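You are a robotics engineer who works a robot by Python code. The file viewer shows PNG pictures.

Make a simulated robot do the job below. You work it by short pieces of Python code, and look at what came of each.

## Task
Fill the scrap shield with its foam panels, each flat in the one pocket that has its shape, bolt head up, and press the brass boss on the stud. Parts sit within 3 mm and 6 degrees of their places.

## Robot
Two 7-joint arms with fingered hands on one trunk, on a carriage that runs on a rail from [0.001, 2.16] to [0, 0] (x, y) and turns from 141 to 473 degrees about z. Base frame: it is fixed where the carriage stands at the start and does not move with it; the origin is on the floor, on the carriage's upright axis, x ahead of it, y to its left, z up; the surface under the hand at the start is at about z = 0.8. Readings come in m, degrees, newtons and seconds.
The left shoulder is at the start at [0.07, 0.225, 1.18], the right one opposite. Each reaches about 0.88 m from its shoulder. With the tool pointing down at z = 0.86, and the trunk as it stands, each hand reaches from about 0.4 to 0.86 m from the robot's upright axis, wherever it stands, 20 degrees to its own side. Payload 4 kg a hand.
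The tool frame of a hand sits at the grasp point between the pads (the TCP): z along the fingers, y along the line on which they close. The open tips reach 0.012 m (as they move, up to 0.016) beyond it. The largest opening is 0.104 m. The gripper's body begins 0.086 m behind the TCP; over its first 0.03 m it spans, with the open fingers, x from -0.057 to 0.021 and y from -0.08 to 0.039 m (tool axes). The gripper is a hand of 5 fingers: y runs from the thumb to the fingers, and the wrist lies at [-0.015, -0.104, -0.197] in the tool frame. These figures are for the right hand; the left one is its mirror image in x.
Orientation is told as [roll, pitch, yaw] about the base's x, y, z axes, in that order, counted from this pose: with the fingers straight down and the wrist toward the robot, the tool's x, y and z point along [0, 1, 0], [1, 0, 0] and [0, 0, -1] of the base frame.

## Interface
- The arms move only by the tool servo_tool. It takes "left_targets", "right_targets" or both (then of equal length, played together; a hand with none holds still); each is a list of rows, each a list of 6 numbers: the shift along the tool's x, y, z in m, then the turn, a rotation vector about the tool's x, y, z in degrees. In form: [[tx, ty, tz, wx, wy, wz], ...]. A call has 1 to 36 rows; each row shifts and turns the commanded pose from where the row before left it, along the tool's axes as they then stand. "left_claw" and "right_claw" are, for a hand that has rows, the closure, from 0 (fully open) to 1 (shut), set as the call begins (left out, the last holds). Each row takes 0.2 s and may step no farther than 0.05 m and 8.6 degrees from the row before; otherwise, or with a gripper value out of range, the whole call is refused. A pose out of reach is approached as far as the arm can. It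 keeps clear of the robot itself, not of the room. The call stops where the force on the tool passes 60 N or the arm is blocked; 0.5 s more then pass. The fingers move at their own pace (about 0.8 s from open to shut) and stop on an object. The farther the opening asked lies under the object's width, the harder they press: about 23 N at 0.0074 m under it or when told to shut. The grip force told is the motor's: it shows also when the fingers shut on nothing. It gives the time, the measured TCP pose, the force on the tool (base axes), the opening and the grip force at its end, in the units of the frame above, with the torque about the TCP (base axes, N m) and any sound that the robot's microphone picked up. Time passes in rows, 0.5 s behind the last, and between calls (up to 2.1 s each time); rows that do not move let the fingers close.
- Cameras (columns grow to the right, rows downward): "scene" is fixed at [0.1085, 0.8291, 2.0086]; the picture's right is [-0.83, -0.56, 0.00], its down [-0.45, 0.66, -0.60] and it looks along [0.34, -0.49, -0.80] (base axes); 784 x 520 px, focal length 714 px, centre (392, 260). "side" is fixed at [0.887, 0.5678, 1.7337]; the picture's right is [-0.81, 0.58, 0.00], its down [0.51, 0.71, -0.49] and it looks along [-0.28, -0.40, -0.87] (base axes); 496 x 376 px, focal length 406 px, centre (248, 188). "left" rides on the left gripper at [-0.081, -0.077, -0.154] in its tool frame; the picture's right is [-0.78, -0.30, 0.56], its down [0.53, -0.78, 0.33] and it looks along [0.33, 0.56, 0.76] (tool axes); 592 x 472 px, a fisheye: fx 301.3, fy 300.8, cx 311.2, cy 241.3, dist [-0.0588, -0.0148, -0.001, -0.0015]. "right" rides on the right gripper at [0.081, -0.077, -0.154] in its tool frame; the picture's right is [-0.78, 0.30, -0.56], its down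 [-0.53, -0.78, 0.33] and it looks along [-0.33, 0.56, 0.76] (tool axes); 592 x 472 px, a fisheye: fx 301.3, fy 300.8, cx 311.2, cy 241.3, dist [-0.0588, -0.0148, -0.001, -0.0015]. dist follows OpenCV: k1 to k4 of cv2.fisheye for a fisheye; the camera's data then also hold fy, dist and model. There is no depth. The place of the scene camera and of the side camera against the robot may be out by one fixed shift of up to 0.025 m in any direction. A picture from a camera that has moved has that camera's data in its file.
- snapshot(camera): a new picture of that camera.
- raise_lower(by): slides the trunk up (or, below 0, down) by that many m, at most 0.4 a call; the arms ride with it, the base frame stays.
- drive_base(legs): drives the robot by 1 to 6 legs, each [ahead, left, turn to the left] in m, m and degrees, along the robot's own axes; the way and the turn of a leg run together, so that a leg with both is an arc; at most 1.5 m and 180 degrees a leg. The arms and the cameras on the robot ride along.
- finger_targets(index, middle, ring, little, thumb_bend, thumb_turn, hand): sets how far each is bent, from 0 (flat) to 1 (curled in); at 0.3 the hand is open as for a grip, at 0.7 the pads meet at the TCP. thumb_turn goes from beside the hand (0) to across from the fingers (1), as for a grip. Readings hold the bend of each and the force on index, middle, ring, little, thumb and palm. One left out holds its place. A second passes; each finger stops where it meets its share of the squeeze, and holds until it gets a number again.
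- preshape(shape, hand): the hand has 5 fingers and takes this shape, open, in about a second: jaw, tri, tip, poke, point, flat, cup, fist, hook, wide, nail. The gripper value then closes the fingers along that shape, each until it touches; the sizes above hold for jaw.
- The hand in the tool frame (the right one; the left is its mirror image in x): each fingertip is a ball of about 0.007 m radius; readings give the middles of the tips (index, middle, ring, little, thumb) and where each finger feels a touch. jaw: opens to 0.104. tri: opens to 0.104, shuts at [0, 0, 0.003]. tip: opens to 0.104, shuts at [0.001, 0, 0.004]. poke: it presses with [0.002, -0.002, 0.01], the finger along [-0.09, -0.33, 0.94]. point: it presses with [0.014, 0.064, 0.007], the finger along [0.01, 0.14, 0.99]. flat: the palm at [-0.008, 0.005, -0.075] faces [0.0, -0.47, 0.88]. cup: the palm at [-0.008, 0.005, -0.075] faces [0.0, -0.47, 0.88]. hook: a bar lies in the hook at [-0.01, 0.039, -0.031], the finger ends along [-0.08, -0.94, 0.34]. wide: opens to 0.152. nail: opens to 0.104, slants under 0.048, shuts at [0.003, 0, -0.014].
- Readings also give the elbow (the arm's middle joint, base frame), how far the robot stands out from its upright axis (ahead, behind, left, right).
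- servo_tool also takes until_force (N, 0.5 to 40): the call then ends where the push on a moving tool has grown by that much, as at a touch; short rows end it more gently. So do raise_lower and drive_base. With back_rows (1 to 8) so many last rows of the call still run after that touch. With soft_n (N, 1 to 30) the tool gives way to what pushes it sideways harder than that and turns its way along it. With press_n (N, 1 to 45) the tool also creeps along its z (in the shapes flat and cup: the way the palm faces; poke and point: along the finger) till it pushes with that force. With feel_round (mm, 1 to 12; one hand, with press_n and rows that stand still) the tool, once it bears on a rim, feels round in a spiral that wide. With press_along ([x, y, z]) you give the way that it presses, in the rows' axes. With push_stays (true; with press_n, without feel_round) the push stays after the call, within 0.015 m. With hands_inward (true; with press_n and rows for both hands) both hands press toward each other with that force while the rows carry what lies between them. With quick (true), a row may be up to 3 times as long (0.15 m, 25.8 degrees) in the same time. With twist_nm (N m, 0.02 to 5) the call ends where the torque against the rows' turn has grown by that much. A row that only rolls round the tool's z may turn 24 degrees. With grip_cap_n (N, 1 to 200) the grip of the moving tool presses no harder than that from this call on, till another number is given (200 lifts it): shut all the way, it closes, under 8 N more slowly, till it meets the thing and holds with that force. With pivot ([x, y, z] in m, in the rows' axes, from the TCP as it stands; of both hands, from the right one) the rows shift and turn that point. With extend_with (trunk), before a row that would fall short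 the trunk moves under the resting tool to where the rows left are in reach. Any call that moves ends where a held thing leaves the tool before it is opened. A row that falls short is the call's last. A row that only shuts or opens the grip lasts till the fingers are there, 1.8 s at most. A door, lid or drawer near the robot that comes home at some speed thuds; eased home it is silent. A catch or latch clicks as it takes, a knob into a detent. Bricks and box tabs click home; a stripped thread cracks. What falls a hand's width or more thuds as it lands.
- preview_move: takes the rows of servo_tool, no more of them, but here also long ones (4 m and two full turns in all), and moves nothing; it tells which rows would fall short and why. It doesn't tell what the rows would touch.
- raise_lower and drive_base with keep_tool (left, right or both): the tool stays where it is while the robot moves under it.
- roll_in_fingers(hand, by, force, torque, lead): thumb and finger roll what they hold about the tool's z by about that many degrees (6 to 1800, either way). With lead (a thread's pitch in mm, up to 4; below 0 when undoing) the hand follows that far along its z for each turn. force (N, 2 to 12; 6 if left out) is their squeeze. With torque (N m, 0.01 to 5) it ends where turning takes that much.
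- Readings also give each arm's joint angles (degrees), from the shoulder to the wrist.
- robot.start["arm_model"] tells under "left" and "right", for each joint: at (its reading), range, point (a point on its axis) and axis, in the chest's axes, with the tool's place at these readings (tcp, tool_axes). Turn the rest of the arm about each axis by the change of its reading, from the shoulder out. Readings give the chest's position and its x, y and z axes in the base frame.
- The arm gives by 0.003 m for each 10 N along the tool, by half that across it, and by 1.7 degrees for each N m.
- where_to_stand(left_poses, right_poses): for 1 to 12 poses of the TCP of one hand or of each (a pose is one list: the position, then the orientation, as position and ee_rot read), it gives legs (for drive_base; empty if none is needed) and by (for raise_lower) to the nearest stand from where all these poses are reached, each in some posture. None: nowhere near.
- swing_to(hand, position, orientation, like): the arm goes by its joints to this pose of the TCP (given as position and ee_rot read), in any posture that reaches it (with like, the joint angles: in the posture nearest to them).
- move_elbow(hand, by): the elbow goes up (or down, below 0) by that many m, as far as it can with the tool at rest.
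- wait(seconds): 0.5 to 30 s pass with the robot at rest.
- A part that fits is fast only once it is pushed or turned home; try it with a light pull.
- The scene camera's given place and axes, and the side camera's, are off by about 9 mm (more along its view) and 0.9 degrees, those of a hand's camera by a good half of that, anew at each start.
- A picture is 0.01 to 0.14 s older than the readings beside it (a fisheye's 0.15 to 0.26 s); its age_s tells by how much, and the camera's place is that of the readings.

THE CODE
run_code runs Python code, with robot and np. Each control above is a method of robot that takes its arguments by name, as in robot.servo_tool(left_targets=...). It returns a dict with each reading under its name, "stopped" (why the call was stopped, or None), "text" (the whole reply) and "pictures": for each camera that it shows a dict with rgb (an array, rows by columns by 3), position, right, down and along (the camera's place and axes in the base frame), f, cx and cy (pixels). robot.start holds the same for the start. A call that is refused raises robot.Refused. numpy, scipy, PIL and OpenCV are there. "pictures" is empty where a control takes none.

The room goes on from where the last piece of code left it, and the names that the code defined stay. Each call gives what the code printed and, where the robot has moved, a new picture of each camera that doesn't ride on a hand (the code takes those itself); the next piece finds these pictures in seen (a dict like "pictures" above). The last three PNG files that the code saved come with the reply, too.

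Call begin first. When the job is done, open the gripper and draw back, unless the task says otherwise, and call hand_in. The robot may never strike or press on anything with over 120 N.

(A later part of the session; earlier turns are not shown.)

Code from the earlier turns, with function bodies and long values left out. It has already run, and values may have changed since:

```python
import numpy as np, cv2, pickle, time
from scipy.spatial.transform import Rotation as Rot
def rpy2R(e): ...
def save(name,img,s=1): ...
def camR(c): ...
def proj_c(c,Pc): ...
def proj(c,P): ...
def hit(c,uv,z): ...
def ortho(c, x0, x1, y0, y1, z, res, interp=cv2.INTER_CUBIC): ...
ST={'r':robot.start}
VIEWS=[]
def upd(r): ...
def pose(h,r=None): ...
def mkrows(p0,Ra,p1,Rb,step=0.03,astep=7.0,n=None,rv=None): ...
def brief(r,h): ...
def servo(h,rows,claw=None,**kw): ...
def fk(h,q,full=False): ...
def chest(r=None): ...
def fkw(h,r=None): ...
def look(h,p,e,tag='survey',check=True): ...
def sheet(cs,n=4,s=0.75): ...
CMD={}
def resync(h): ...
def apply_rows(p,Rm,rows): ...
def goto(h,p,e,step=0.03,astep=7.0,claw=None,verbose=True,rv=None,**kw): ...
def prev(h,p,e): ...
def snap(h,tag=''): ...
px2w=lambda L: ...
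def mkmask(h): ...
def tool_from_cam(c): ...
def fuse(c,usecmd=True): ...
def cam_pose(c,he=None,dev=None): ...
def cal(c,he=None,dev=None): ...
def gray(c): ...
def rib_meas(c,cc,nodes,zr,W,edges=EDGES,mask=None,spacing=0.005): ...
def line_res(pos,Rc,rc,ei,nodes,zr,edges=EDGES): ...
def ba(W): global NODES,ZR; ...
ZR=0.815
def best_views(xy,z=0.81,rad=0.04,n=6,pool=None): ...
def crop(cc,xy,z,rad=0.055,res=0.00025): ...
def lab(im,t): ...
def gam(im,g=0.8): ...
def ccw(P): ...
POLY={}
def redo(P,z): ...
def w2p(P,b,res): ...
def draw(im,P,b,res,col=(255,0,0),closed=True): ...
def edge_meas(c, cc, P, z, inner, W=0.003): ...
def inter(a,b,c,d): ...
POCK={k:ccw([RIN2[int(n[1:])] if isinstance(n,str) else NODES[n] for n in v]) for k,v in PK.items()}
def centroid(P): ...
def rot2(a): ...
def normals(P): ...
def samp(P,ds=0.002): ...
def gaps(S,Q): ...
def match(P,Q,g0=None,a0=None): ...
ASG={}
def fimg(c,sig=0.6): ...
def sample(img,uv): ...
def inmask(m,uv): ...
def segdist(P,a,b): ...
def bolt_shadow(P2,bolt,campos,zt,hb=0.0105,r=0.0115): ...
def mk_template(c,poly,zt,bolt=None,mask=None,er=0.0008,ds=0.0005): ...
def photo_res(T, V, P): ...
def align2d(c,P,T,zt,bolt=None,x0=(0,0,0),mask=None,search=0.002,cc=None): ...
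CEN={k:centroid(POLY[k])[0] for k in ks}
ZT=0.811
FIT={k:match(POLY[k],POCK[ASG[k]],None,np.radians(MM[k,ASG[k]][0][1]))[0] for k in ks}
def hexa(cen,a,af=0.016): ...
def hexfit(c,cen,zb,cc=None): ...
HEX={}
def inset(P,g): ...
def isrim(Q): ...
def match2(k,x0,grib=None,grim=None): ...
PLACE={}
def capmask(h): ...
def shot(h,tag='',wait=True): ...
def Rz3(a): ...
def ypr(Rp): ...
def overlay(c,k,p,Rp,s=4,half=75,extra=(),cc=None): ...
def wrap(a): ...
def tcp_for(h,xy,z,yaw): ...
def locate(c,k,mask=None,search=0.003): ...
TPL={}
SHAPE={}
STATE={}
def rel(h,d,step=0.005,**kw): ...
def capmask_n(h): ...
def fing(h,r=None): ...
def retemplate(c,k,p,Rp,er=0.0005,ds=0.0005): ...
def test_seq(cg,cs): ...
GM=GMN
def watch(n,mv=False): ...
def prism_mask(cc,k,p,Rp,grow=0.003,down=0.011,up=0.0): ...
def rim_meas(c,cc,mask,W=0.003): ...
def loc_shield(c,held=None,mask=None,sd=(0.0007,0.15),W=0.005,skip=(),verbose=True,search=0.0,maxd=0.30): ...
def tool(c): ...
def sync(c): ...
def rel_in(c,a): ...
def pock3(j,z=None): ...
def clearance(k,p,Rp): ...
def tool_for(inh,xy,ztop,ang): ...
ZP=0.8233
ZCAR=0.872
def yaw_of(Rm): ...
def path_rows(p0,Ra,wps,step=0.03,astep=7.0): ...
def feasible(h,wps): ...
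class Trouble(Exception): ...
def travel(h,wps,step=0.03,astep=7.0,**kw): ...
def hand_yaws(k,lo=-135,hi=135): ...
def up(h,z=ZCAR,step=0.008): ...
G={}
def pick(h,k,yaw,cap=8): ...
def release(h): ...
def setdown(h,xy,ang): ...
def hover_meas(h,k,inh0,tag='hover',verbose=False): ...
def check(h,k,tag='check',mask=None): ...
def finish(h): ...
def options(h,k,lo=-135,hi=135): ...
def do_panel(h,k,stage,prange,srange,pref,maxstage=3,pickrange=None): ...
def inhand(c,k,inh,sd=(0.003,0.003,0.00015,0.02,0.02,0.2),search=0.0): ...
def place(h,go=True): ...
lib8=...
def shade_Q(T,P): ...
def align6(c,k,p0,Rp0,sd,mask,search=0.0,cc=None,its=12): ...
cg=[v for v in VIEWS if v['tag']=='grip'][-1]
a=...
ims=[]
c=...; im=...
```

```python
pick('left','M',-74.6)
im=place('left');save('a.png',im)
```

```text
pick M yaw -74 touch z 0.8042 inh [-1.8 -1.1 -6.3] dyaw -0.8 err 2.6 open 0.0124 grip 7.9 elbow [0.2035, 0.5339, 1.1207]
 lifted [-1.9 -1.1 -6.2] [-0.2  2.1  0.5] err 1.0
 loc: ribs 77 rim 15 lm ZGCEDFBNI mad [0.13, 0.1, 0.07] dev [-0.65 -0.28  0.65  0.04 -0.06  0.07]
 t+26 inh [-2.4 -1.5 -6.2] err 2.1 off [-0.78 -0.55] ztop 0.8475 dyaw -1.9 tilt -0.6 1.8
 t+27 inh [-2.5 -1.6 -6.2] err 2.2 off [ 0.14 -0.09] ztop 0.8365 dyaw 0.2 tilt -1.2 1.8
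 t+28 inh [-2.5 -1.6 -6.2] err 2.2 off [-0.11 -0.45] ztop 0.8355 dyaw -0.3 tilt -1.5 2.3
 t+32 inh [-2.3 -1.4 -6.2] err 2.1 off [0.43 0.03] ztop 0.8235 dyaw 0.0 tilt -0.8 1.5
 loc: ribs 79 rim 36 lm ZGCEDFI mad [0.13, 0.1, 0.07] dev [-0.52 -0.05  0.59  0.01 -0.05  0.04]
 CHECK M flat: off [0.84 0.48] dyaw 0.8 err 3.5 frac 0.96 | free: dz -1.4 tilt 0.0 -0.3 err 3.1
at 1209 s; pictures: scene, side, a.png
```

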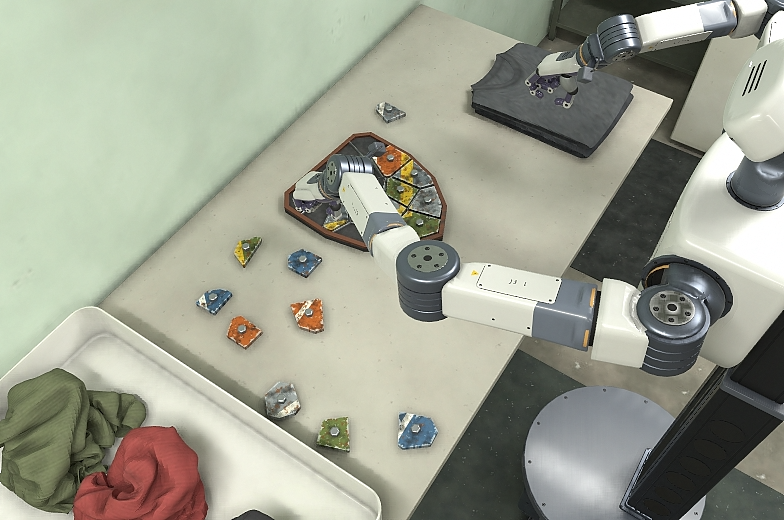

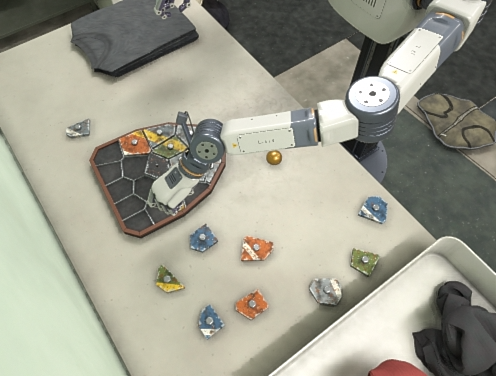

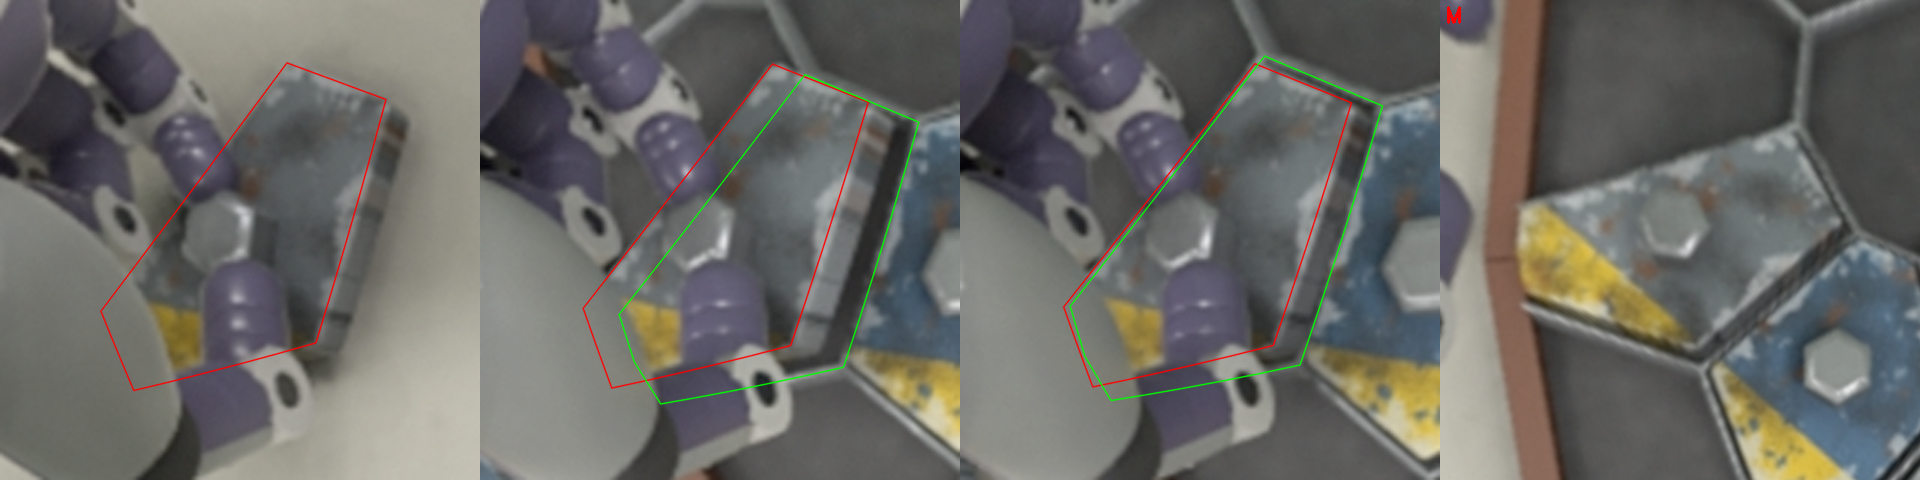

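```python
def shift(h,k,y,stage,y2):
    xy,th=STATE[k]
    ok,t=feasible(h,[(tcp_for(h,xy,ZCAR,y),y),(tcp_for(h,xy,0.80,y),y),(tcp_for(h,xy,ZCAR,y),y),(tcp_for(h,stage,ZCAR,y2),y2),(tcp_for(h,stage,0.80,y2),y2)])
    if not ok: raise Trouble(t)
    pick(h,k,y);setdown(h,stage,wrap(th+y2-y))
h='left'
travel(h,[([0.52,0.28,ZCAR],30)])
print(options(h,'J'))
shift(h,'J',117.9,(0.52,0.24),-33.8)
print(ST['r']['left_elbow'],ST['r']['left_joint angles'])
```

```text
[(-122.1, 86.2, False), (-62.1, 146.2, False), (-2.1, -153.8, False), (57.9, -93.8, False), (117.9, -33.8, False)]
pick J yaw 118 touch z 0.8042 inh [-2.7 -1.3 -6.9] dyaw 1.5 err 3.2 open 0.0123 grip 7.8 elbow [0.1988, 0.5308, 1.1047]
 lifted [-2.7 -1.2 -6.9] [ 2.4 -1.4 -0.6] err 1.2
set down J z 0.8058 [0.5189 0.24  ] -155.4 err 3.1
[0.2301, 0.5281, 1.1629] [84.6, 65.6, -103.7, 111.0, 72.2, -37.4, 14.6]
at 1242 s; pictures: scene, side
```

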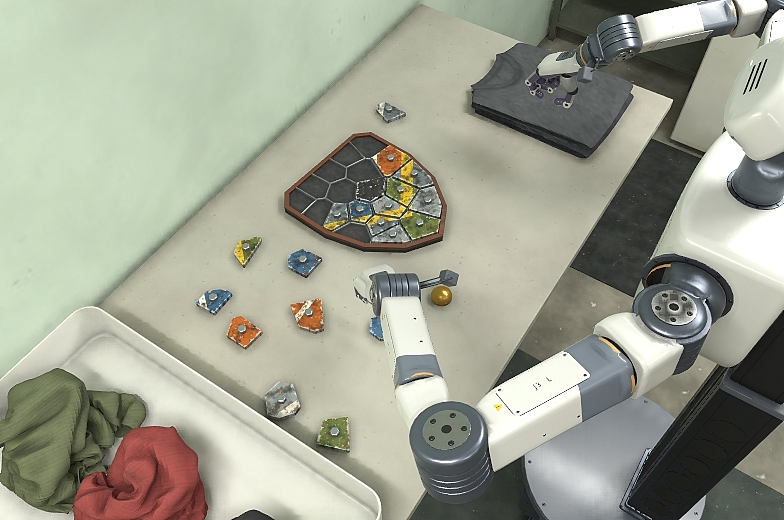

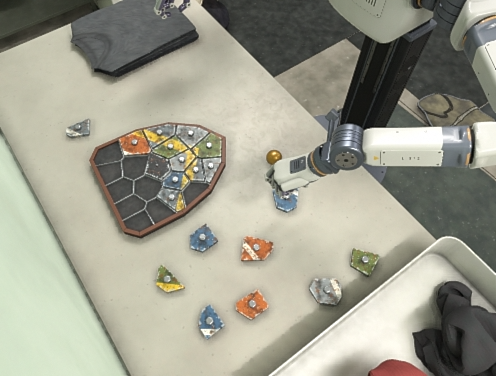

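```python
k='K';y=119.0
travel(h,[([0.468,0.37,ZCAR],y)])
r=travel(h,[(tcp_for(h,STATE[k][0],ZCAR,y),y)],step=0.01,until_force=4)
r=travel(h,[(tcp_for(h,STATE[k][0],0.832,y),y)],step=0.008,until_force=4)
brief(r,h);print(r['left_elbow'],r['left_joint angles'],r['left_fingertips'])
c=shot(h,'pre');a=locate(c,k,search=0.004);sync(c);print(a['err'],a['y'],a['frac'])
save('a.png',np.hstack([overlay(c,k,a['p'],a['R'],s=4,half=118),cv2.resize(c['rgb'],None,fx=2,fy=2)]))
s_=robot.snapshot(camera='side')['pictures']['side']['rgb'];save('b.png',s_[150:376,250:496],4)
```

```text
left t=1254.5 pos [0.4707 0.4808 0.8324] rot [-0.1, 0.2, 119.2] F [0.1, -0.4, 0.3] open 0.0249 grip 0.1 stopped None
[0.241, 0.5183, 1.1477] [81.0, 62.6, -102.9, 91.7, 66.8, -101.6, 151.3] [[-0.002, 0.0212, -0.0143], [0.0088, -0.0039, -0.0471], [0.0253, -0.0066, -0.0559], [0.0359, -0.0077, -0.0619], [-0.0021, -0.02, -0.0148]]
3.6120198967638366 [-0.00098354 -0.00200608  0.00017645  0.00056842 -0.00025967  0.00512526] 0.710781041388518
at 1255 s; pictures: scene, side, b.png
```

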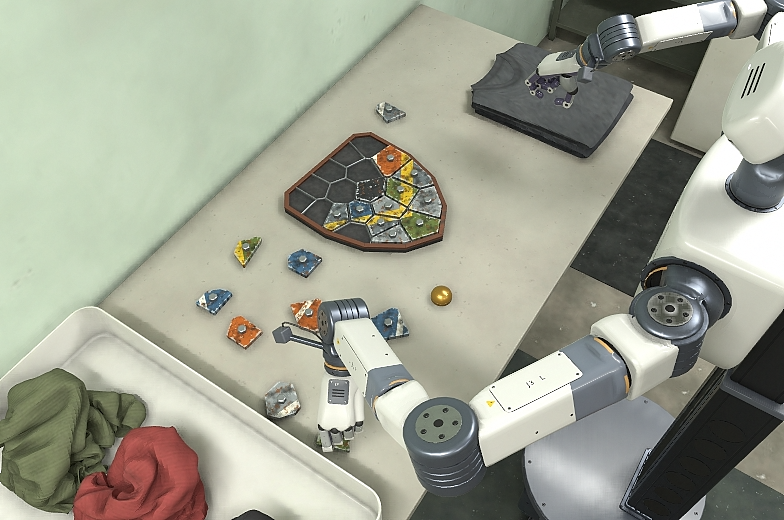

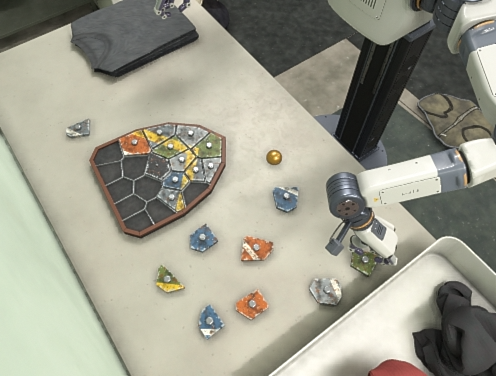

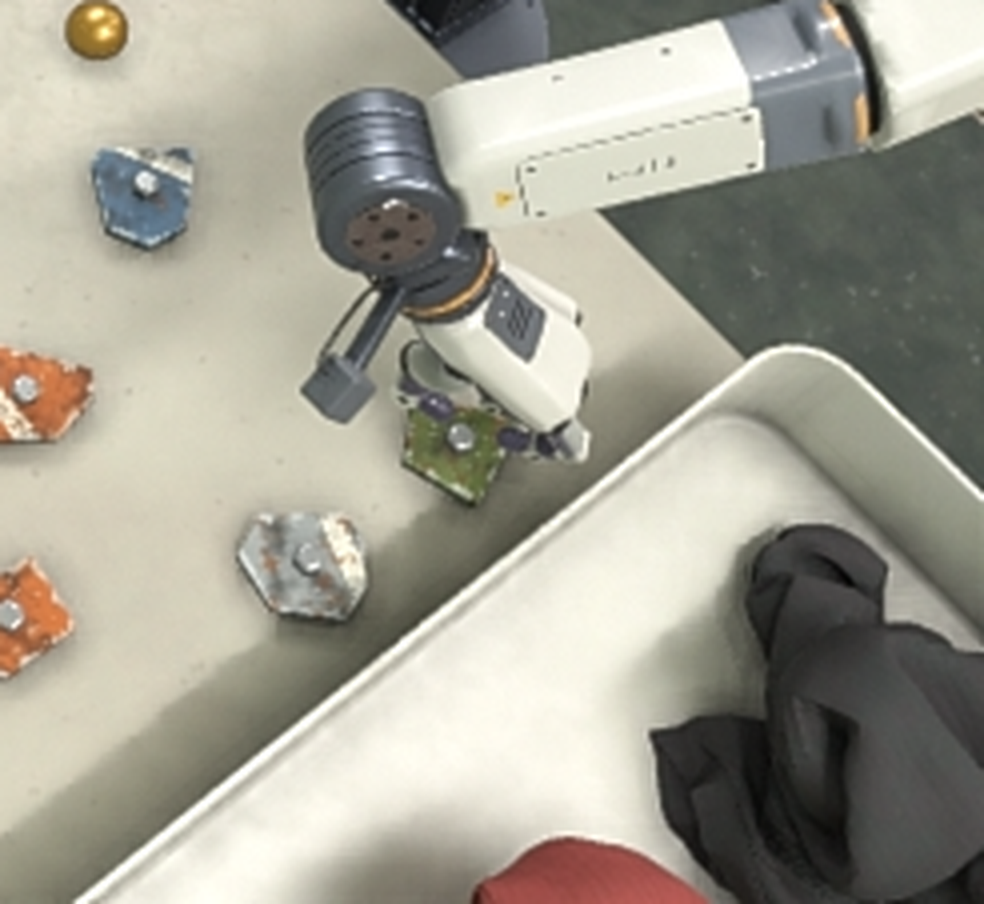

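```python
STATE[k]=(a['p'][:2],ypr(a['R'])[0]);th=STATE[k][1]
pick(h,k,119.3)
p,Rm=CMD[h];travel(h,[([p[0],0.36,p[2]],Rm)],step=0.015)
setdown(h,(0.44,0.345),wrap(th-160))
k='L';y=116.0
travel(h,[([0.56,0.36,ZCAR],y)])
r=travel(h,[(tcp_for(h,STATE[k][0],ZCAR,y),y)],step=0.01,until_force=4)
r=travel(h,[(tcp_for(h,STATE[k][0],0.832,y),y)],step=0.008,until_force=4)
brief(r,h)
c=shot(h,'pre');a=locate(c,k,search=0.004);sync(c);print(a['err'],a['y'],a['frac'])
save('a.png',overlay(c,k,a['p'],a['R'],s=3,half=118))
```

```text
pick K yaw 119 touch z 0.8049 inh [-2.6  0.6 -6.1] dyaw -1.3 err 3.5 open 0.0132 grip 8.5 elbow [0.2434, 0.5126, 1.134]
 lifted [-2.5  0.3 -6.1] [-0.6 -1.1 -1. ] err 4.9
set down K z 0.8043 [0.4404 0.345 ] -158.9 err 4.9
left t=1300.2 pos [0.5907 0.4843 0.8311] rot [0.0, 0.2, 116.1] F [0.2, 0.1, -0.5] open 0.0249 grip 0.1 stopped None
3.458602006314355 [-0.00051833 -0.00111761  0.00024801  0.00115073  0.00036235 -0.00093636] 0.6844448842271917
at 1301 s; pictures: scene, side, a.png
```

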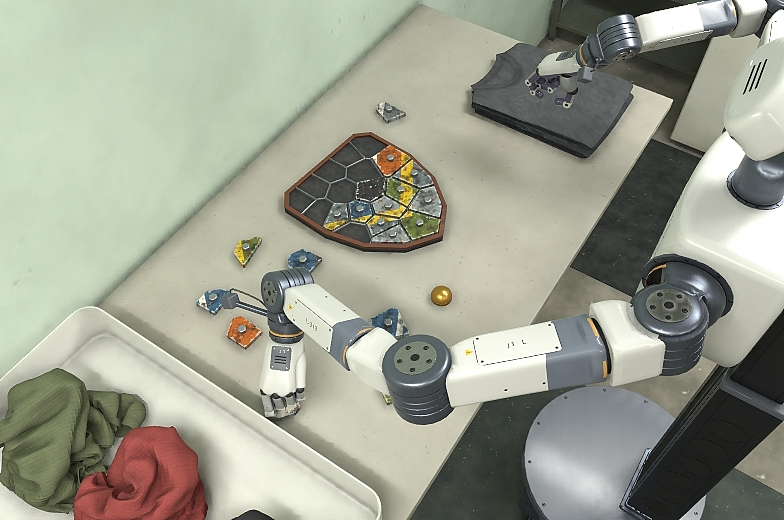

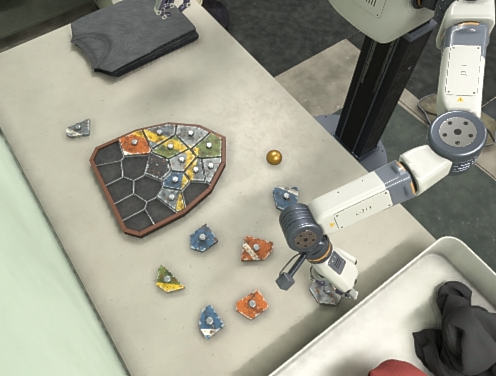

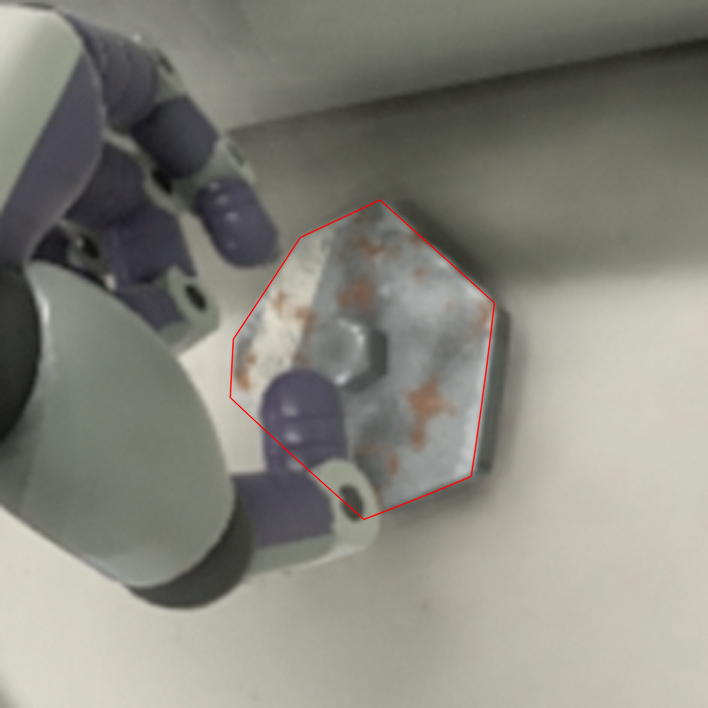

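```python
STATE[k]=(a['p'][:2],ypr(a['R'])[0])
pick(h,k,116.0)
p,Rm=CMD[h];travel(h,[([0.56,0.37,p[2]],Rm)],step=0.015)
setdown(h,(0.56,0.37),PLACE['L'][1])
NV={}
for kk in 'LK':
    xy=STATE[kk][0];travel(h,[([xy[0]+0.045,xy[1]+0.06,0.845],0)])
    c=shot(h,'nadir');sync(c);NV[kk]=c;up(h)
ims=[]
for kk in 'KL':
    c=NV[kk];a=locate(c,kk);STATE[kk]=(a['p'][:2],ypr(a['R'])[0]);xy=a['p'][:2];b=(xy[0]-.05,xy[0]+.05,xy[1]-.05,xy[1]+.05)
    im=gam(ortho(cal(c),*b,ZT,0.000125));ims.append(im.copy());draw(im,SHAPE[kk]@rot2(np.radians(STATE[kk][1])).T+xy,b,0.000125);ims.append(im);print(kk,a['err'],STATE[kk])
save('a.png',sheet(ims,2,1))
```

```text
pick L yaw 116 touch z 0.8038 inh [-2.5 -0.6 -5.8] dyaw -0.9 err 3.2 open 0.0128 grip 8.2 elbow [0.3261, 0.4375, 1.1117]
 lifted [-2.5 -0.3 -5.8] [-1.5 -0.4 -0.1] err 3.6
set down L z 0.8051 [0.56   0.3671] -25.7 err 4.2
K 6.7467917791454255 (array([0.43989688, 0.3451369 ]), np.float64(-160.11523112304502))
L 5.07341730947256 (array([0.56062714, 0.36831991]), np.float64(-25.615634396360022))
at 1337 s; pictures: scene, side, a.png
```

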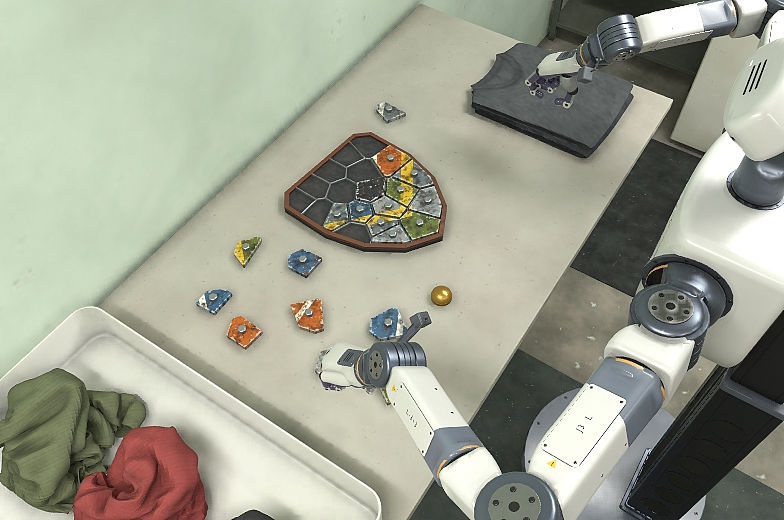

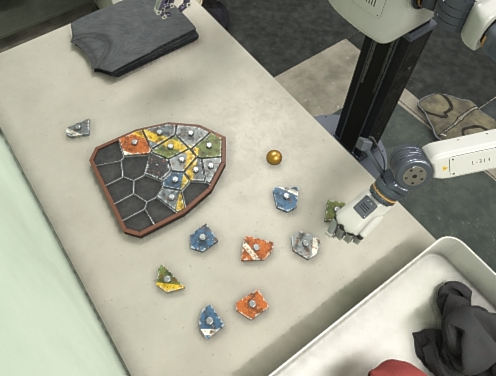

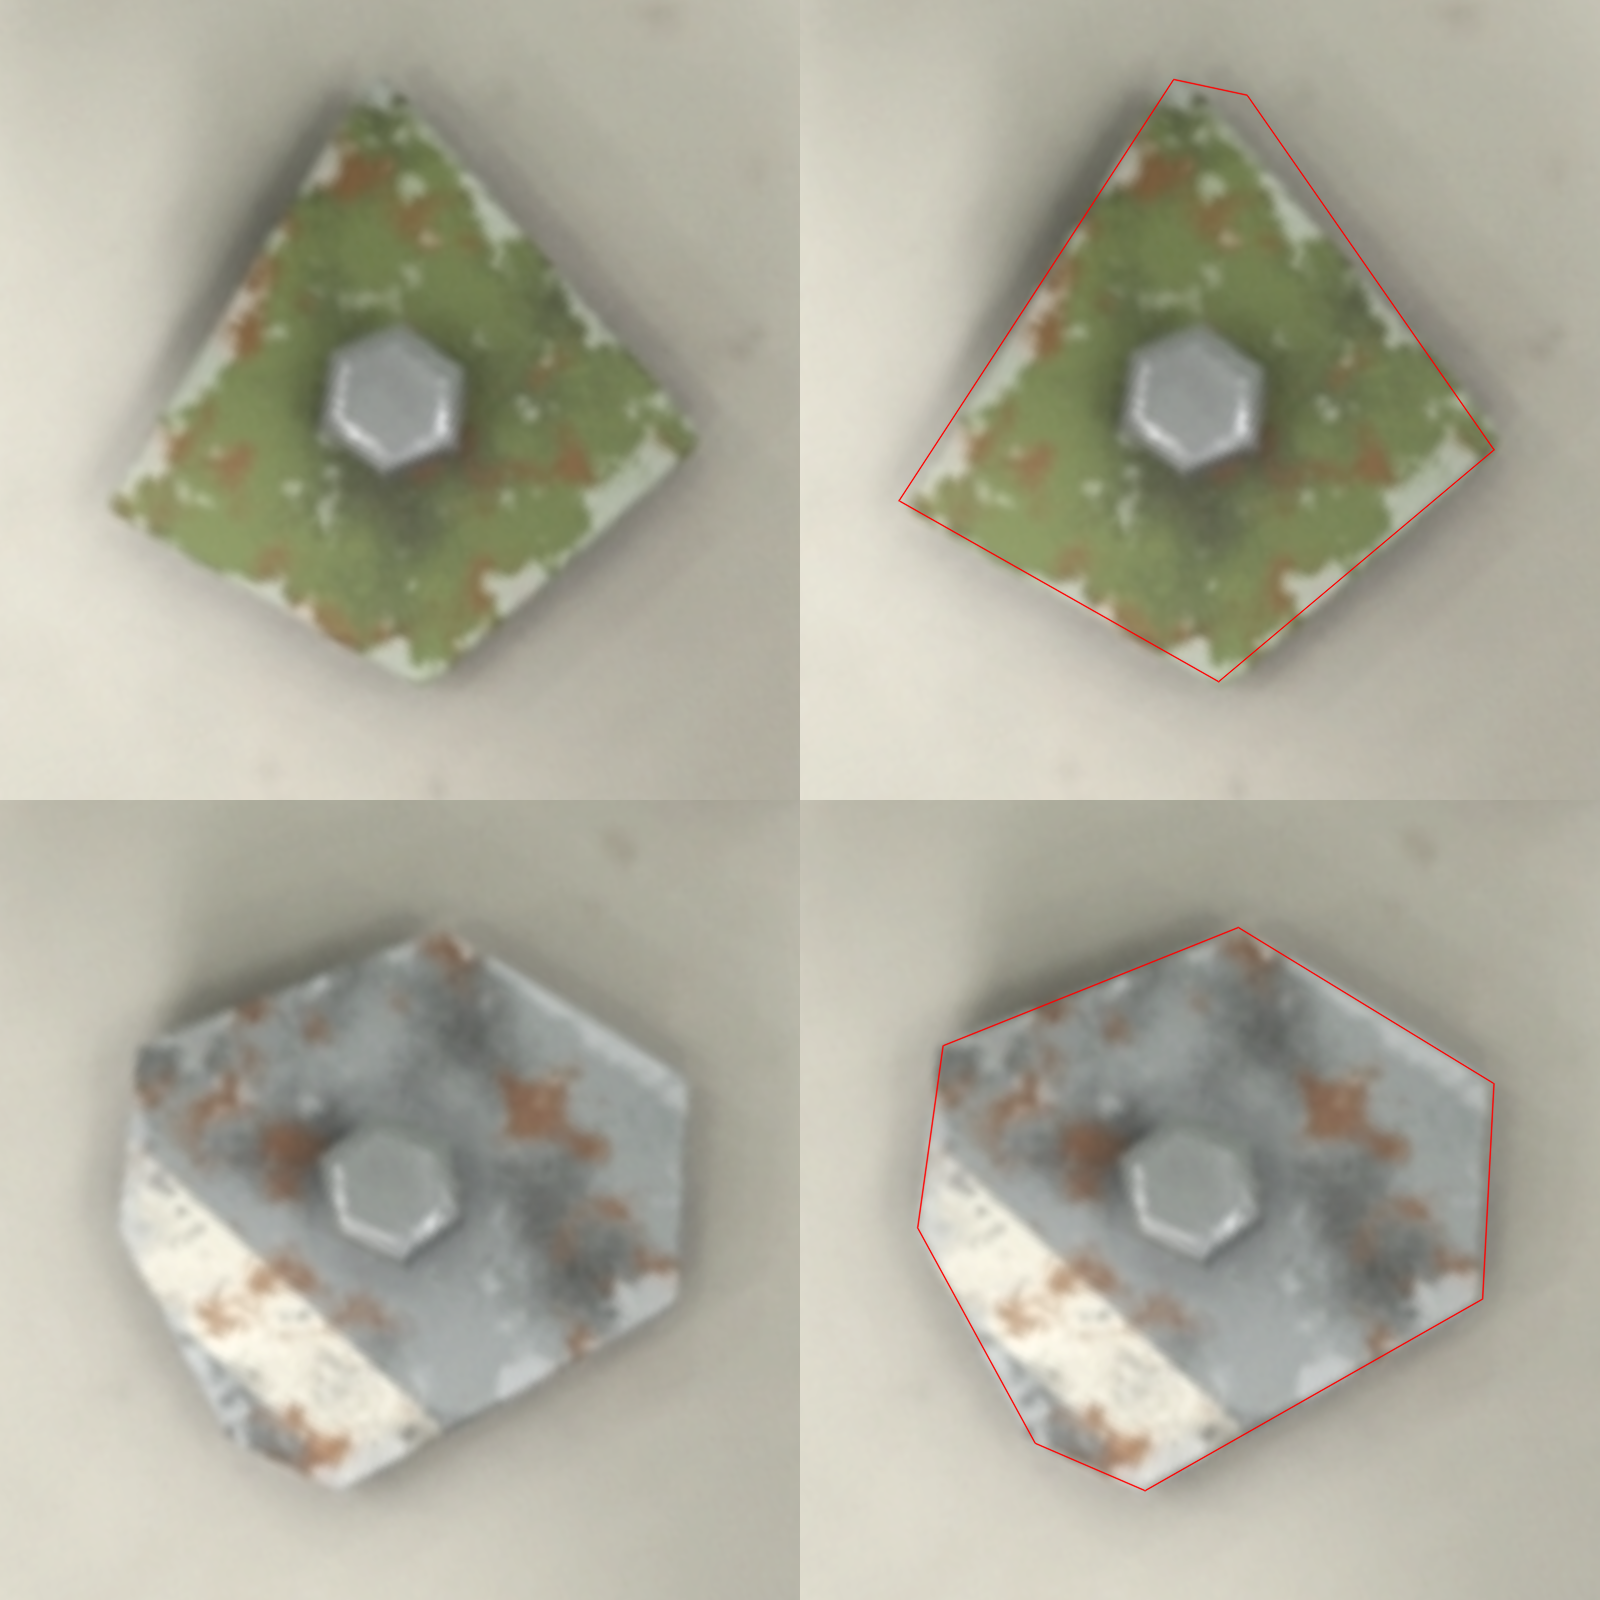

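```python
def remodel(k,c,px,res=0.000125,half=0.05):
    xy=STATE[k][0];poly=ccw([[xy[0]+half-r*res,xy[1]+half-q*res] for q,r in px])
    POLY[k]=poly;CEN[k]=centroid(poly)[0];SHAPE[k]=poly-CEN[k]
    P,T=mk_template(c,poly,ZT,CEN[k],mask=GM[c['hand']],er=0.0);TPL[k]=(P-CEN[k],T);STATE[k]=(CEN[k].copy(),0.0)
    q,a,sc=hexfit(c,CEN[k],ZT+0.0085);HEX[k]=a
    cost=sorted((match(poly,POCK[j],0.0027)[0][0],j) for j in POCK)[:3]
    FIT[k]=match(poly,POCK[ASG[k]])[0];x,e=match2(k,FIT[k],0.0031,0.0016);PLACE[k]=(x[1:3],np.degrees(x[0]))
    print(k,'hex',a,(q-CEN[k])*1000,cost,PLACE[k],e,'clear',clearance(k,np.r_[PLACE[k][0],ZP],Rz3(PLACE[k][1])))
remodel('K',NV['K'],[(376,66),(700,444),(424,690),(105,507)])
remodel('L',NV['L'],[(q,r-800) for q,r in [(440,927),(690,1085),(680,1302),(340,1492),(236,1445),(117,1230),(140,1047)]])
def reach(h,xy,z,yaw,head,zc=1.18):
    s=1 if h=='left' else -1;sh=np.r_[rot2(np.radians(head))@[0.07,0.225*s],zc]
    w=np.r_[xy,z]+rpy2R([0,0,yaw])@[0.015*s,-0.104,-0.197];return np.linalg.norm(w-sh)
for kk in 'JKLOPQRS':
    py=[y for y in (HEX[kk]+30+PLACE[kk][1])%60+60*np.arange(-2,2) if -65<y<45]
    print(kk,ASG[kk],[(round(y),[round(reach('left',PLACE[kk][0],0.814,y,hd),3) for hd in(-30,-45,-60)]) for y in py],'pick',[(round(y),[round(reach('left',STATE[kk][0],0.80,y,hd),3) for hd in(-30,-45,-60)]) for y in hand_yaws(kk,-50,70)])
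kk='A';py=[y for y in (HEX[kk]+30+PLACE[kk][1])%60+60*np.arange(-2,2) if -65<y<65]
print([(round(y),[round(reach('right',PLACE[kk][0],0.814,y,hd),3) for hd in(0,20,30,45)]) for y in py],'pick',[(round(y),[round(reach('right',STATE[kk][0],0.80,y,hd),3) for hd in(0,20,30,45)]) for y in hand_yaws(kk,-70,70)])
print([(round(y),[round(reach('left',STATE[kk][0],0.80,y,hd),3) for hd in(-45,-60,-75)]) for y in hand_yaws(kk,-70,70)])
```

```text
K hex 52.17616469315196 [ 0.41213676 -0.21916863] [(np.float64(0.5274004164465412), 4), (np.float64(2.7068829488370265), 3), (np.float64(3.200397217044606), 2)] (array([ 0.85322358, -0.08890519]), np.float64(-62.96154091001025)) 0.26798523517691814 clear 0.0010693652674331755
L hex 9.104003820592222 [ 0.92522507 -0.0067716 ] [(np.float64(0.33160617224430394), 7), (np.float64(2.4433532974240917), 8), (np.float64(3.06632395235325), 15)] (array([0.79755864, 0.01017235]), np.float64(0.7292500727874336)) 0.35172522066640743 clear 0.0011741470715960212
J 8 [(-34, [np.float64(0.589), np.float64(0.544), np.float64(0.516)]), (26, [np.float64(0.605), np.float64(0.554), np.float64(0.516)])] pick [(-38, [np.float64(0.363), np.float64(0.363), np.float64(0.387)]), (22, [np.float64(0.31), np.float64(0.296), np.float64(0.308)])]
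K 4 [(-41, [np.float64(0.656), np.float64(0.612), np.float64(0.583)]), (19, [np.float64(0.659), np.float64(0.608), np.float64(0.57)])] pick [(-38, [np.float64(0.372), np.float64(0.394), np.float64(0.434)]), (22, [np.float64(0.293), np.float64(0.307), np.float64(0.342)])]
L 7 [(-20, [np.float64(0.567), np.float64(0.527), np.float64(0.504)]), (40, [np.float64(0.597), np.float64(0.549), np.float64(0.516)])] pick [(-21, [np.float64(0.434), np.float64(0.444), np.float64(0.475)]), (39, [np.float64(0.382), np.float64(0.379), np.float64(0.4)])]
O 5 [(-13, [np.float64(0.642), np.float64(0.591), np.float64(0.553)])] pick [(-41, [np.float64(0.514), np.float64(0.511), np.float64(0.529)]), (19, [np.float64(0.448), np.float64(0.435), np.float64(0.446)])]
P 2 [(-29, [np.float64(0.628), np.float64(0.591), np.float64(0.572)]), (31, [np.float64(0.635), np.float64(0.59), np.float64(0.561)])] pick [(-29, [np.float64(0.613), np.float64(0.613), np.float64(0.634)]), (31, [np.float64(0.555), np.float64(0.546), np.float64(0.56)])]
Q 3 [(-63, [np.float64(0.675), np.float64(0.636), np.float64(0.615)]), (-3, [np.float64(0.626), np.float64(0.581), np.float64(0.552)])] pick [(2, [np.float64(0.515), np.float64(0.491), np.float64(0.489)]), (62, [np.float64(0.552), np.float64(0.518), np.float64(0.503)])]
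R 1 [(-48, [np.float64(0.652), np.float64(0.62), np.float64(0.608)]), (12, [np.float64(0.613), np.float64(0.575), np.float64(0.554)])] pick [(-13, [np.float64(0.66), np.float64(0.652), np.float64(0.665)]), (47, [np.float64(0.641), np.float64(0.623), np.float64(0.627)])]
S 12 [(-52, [np.float64(0.509), np.float64(0.48), np.float64(0.473)]), (8, [np.float64(0.463), np.float64(0.426), np.float64(0.408)])] pick [(-23, [np.float64(0.658), np.float64(0.638), np.float64(0.64)]), (37, [np.float64(0.641), np.float64(0.612), np.float64(0.604)])]
[(-57, [np.float64(0.791), np.float64(0.711), np.float64(0.672), np.float64(0.619)]), (3, [np.float64(0.717), np.float64(0.638), np.float64(0.6), np.float64(0.551)]), (63, [np.float64(0.752), np.float64(0.674), np.float64(0.639), np.float64(0.596)])] pick [(-50, [np.float64(0.736), np.float64(0.666), np.float64(0.639), np.float64(0.611)]), (10, [np.float64(0.72), np.float64(0.657), np.float64(0.634), np.float64(0.616)]), (70, [np.float64(0.807), np.float64(0.746), np.float64(0.726), np.float64(0.711)])]
[(-50, [np.float64(0.692), np.float64(0.651), np.float64(0.625)]), (10, [np.float64(0.697), np.float64(0.649), np.float64(0.615)]), (70, [np.float64(0.792), np.float64(0.742), np.float64(0.704)])]
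at 1337 s; pictures: none, as the robot has not moved
```

```python
travel('left',[([0.42,0.42,0.97],10)])
c=shot('right','x');sync(c)
travel('right',[([0.45,-0.25,1.02],0)])
r=upd(robot.drive_base(legs=[[0,0,-50]]));print(r['text'])
for hh in('left','right'):
    c=shot(hh,'x');sync(c);print(c['tp'],c['fk'][0],tool_from_cam(c)[0])
```

```text
time: 1342.5
left_position: [0.5933, -0.0452, 0.9673]
left_ee_rot: [0.2, -0.1, -39.3]
left_ft_force: [-0.9, -0.6, 0.1]
left_torque: [0.0, 0.02, -0.01]
left_opening: 0.0256
left_grip_force: 0.1
left_shape: nail
left_bend: [0.71, 0.93, 0.95, 0.96, 0.5, 1.0]
left_finger forces: [0.1, 0.0, 0.0, 0.1, 0.0, 0.0]
left_fingertips: [[-0.0018, 0.0203, -0.0134], [0.0089, -0.0044, -0.0473], [0.025, -0.0074, -0.055], [0.0361, -0.008, -0.0627], [-0.0022, -0.0201, -0.0145]]
left_joint angles: [87.9, 100.2, -90.3, 131.1, 61.8, -61.3, 48.5]
left_elbow: [0.4474, 0.3483, 1.1774]
right_position: [0.1041, -0.5043, 1.0199]
right_ee_rot: [0.1, -0.1, -49.1]
right_ft_force: [0.5, -0.1, -0.4]
right_torque: [0.01, 0.03, 0.02]
right_opening: 0.0251
right_grip_force: 0.1
right_shape: nail
right_bend: [0.71, 0.93, 0.95, 0.96, 0.5, 1.0]
right_finger forces: [0.0, 0.1, 0.0, 0.1, 0.0, 0.0]
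right_fingertips: [[0.0018, 0.0205, -0.0129], [-0.0095, -0.0044, -0.0482], [-0.0253, -0.0074, -0.0545], [-0.0361, -0.0083, -0.062], [0.002, -0.0209, -0.0145]]
right_joint angles: [121.6, 71.3, -115.2, 136.7, -114.2, 70.8, -110.3]
right_elbow: [-0.2951, -0.4911, 1.2379]
trunk travel left (down, up): [-0.67, 0.27]
robot x, y, heading: [-0.0032, 0.0015, -49.6]
stands out: [0.512, 1.889, 1.645, 0.611]
chest position: [0.0005, 0.0013, 1.1755]
chest axes: [[0.6507, -0.7594, 0.0], [0.7594, 0.6507, -0.0004], [0.0003, 0.0003, 1.0]]
[ 0.5931 -0.0455  0.9674] [ 0.59221984 -0.0446796   0.96796686] [ 0.59125371 -0.04384673  0.96803916]
[ 0.1037 -0.5046  1.0198] [ 0.10273799 -0.50318197  1.02070827] [ 0.10229914 -0.50342987  1.01895122]
at 1343 s; pictures: scene, side
```

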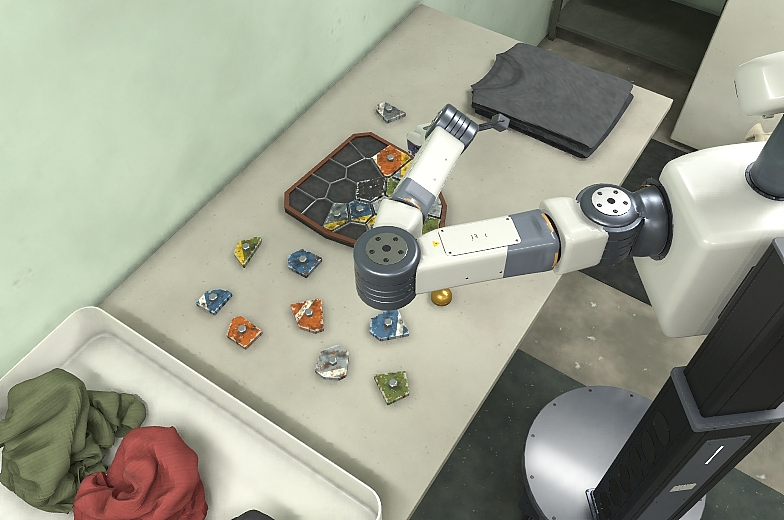

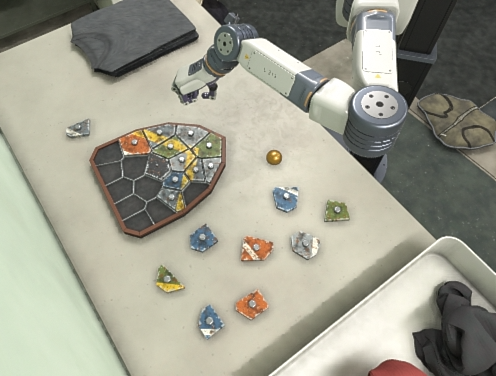

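```python
h='left'
for p,y in(([0.80,0.02,0.88],-10),([0.84,-0.04,0.88],10)):
    travel(h,[(p,y)]);c=shot(h,'reg');loc_shield(c,sd=(0.004,0.5),W=0.008,search=0.004);loc_shield(c,sd=(0.004,0.5));d=c['dev'].copy();c['dev'][:]=0;loc_shield(c);sync(c)
b=(0.62,0.92,-0.2,0.14);im=gam(ortho(cal(c),*b,ZR,0.0004))
for j in POCK: draw(im,POCK[j],b,0.0004)
save('a.png',im)
for kk in 'JKLOPQRS': print(kk,options(h,kk,-110,90))
```

```text
loc: ribs 62 rim 37 lm ZCEDFHNIM mad [0.16, 0.14, 0.08] dev [-0.69 -0.2   0.69 -0.   -0.12  0.1 ]
 loc: ribs 63 rim 38 lm ZCEDFHNIM mad [0.15, 0.09, 0.08] dev [-0.72 -0.22  0.75  0.01 -0.14  0.11]
 loc: ribs 62 rim 38 lm ZCEDFHNIM mad [0.16, 0.15, 0.08] dev [-0.59 -0.17  0.61 -0.02 -0.05  0.1 ]
 loc: ribs 40 rim 64 lm ZCFNM mad [0.16, 0.09, 0.02] dev [-0.75  0.17  0.22  0.04 -0.01  0.1 ]
 loc: ribs 42 rim 65 lm ZCFNM mad [0.16, 0.1, 0.03] dev [-0.74  0.17  0.22  0.05 -0.01  0.11]
 loc: ribs 42 rim 65 lm ZCFNM mad [0.13, 0.08, 0.03] dev [-0.69  0.18  0.18  0.03  0.03  0.1 ]
J [(-97.5, -93.8, True), (-37.5, -33.8, True), (22.5, 26.2, True), (82.5, 86.2, True)]
K [(-97.8, -160.8, False), (-37.8, -100.8, False), (22.2, -40.8, True), (82.2, 19.2, True)]
L [(-80.9, -80.2, True), (-20.9, -20.2, True), (39.1, 39.8, True)]
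O [(-101.4, 106.9, False), (-41.4, 166.9, False), (18.6, -133.1, False), (78.6, -73.1, True)]
P [(-29.2, 150.9, False), (30.8, -149.1, False)]
Q [(-57.9, 117.2, False), (2.1, 177.2, False), (62.1, -122.8, False)]
R [(-13.0, 72.5, True), (47.0, 132.5, False)]
S [(-23.0, -112.3, True), (37.0, -52.3, True)]
at 1348 s; pictures: scene, side, a.png
```

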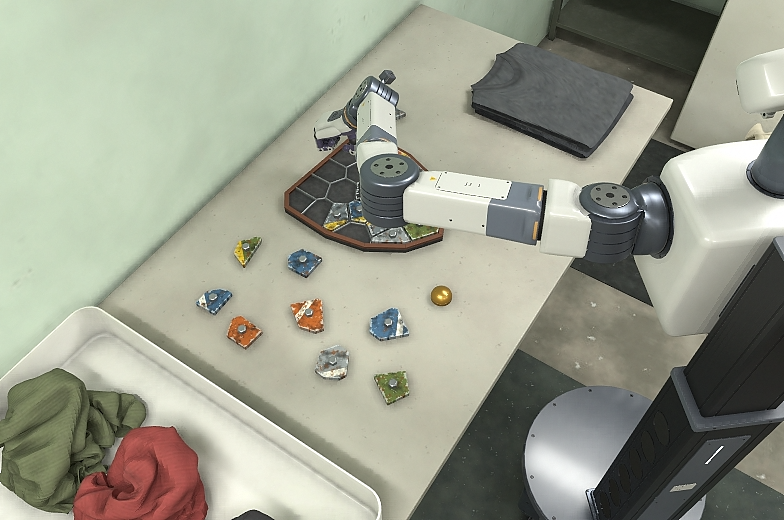

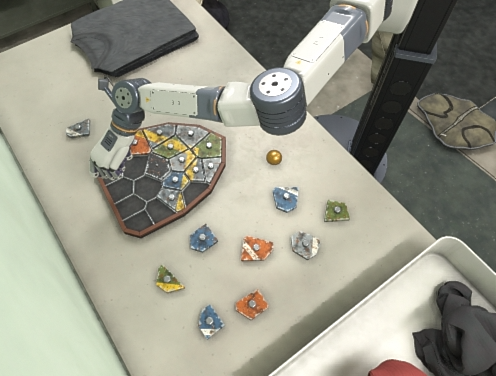

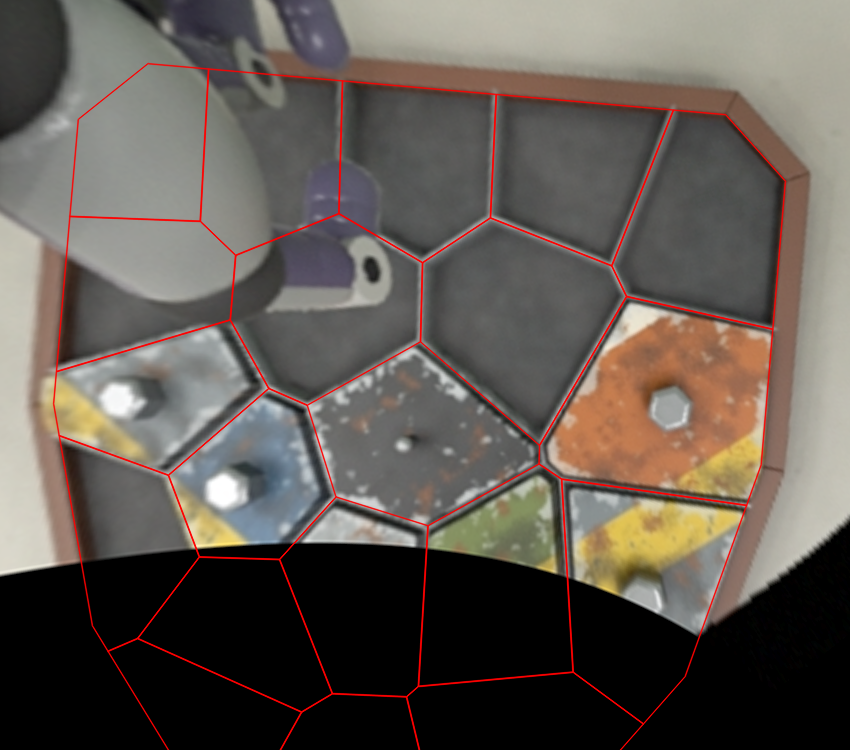

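```python
pick(h,'J',22.5);im1=place(h)
pick(h,'L',-20.9);im2=place(h);save('a.png',np.vstack([im1,im2]))
```

```text
pick J yaw 22 touch z 0.8040 inh [-2.5 -1.4 -6.4] dyaw 1.4 err 3.1 open 0.0117 grip 7.9 elbow [0.2939, 0.4265, 1.2149]
 lifted [-2.3 -1.3 -6.4] [-155.     0.6    2. ] err 1.3
 loc: ribs 20 rim 70 lm CEDFNI mad [0.18, 0.1, 0.14] dev [-1.05  0.42  0.21 -0.05  0.02  0.08]
 t+26 inh [-1.9 -1.6 -6.4] err 1.7 off [-0.03  1.14] ztop 0.8484 dyaw -2.4 tilt 0.6 1.9
 t+27 inh [-1.9 -1.6 -6.4] err 1.7 off [0.17 0.81] ztop 0.8373 dyaw -0.2 tilt 0.5 2.0
 t+28 inh [-1.9 -1.6 -6.4] err 1.7 off [-0.25 -0.35] ztop 0.8351 dyaw 0.2 tilt 0.9 2.3
 t+31 inh [-2.1 -1.4 -6.4] err 1.9 off [ 0.33 -0.36] ztop 0.8232 dyaw 0.7 tilt 0.0 0.3
 loc: ribs 35 rim 79 lm ZGEDFNI mad [0.26, 0.14, 0.06] dev [-0.64  0.39  0.2  -0.02  0.03  0.06]
 CHECK J flat: off [ 0.35 -0.69] dyaw 0.5 err 3.0 frac 0.97 | free: dz -1.1 tilt -0.2 -0.1 err 2.6
pick L yaw -21 touch z 0.8041 inh [-2.6 -1.3 -7.1] dyaw -0.6 err 3.2 open 0.0131 grip 8.1 elbow [0.3004, 0.4098, 1.2747]
 lifted [-2.6 -1.3 -7.1] [-0.6  0.6  1.6] err 1.2
 loc: ribs 20 rim 29 lm ZCEDFNIMJ mad [0.16, 0.07, 0.09] dev [-0.64  0.4   0.95 -0.03 -0.01  0.05]
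 t+26 inh [-1.9 -1.7 -7.1] err 2.1 off [-1.15 -0.03] ztop 0.8452 dyaw -1.5 tilt 1.1 1.1
 t+27 inh [-1.8 -1.7 -7.1] err 2.3 off [-0.26  1.42] ztop 0.8376 dyaw 0.3 tilt 1.2 1.0
 t+28 inh [-1.8 -1.7 -7.1] err 2.3 off [0.31 0.01] ztop 0.8352 dyaw -0.2 tilt 1.2 1.0
 t+31 inh [-1.8 -2.1 -7. ] err 2.8 off [-0.68 -0.25] ztop 0.8241 dyaw 0.2 tilt 0.8 0.9
 loc: ribs 32 rim 18 lm ZCEDFNIMJ mad [0.21, 0.11, 0.08] dev [-0.64  0.44  0.46  0.06  0.05  0.06]
 CHECK L flat: off [-0.27 -0.17] dyaw 0.3 err 4.5 frac 0.98 | free: dz -1.4 tilt -0.4 -0.4 err 3.7
at 1447 s; pictures: scene, side, a.png
```

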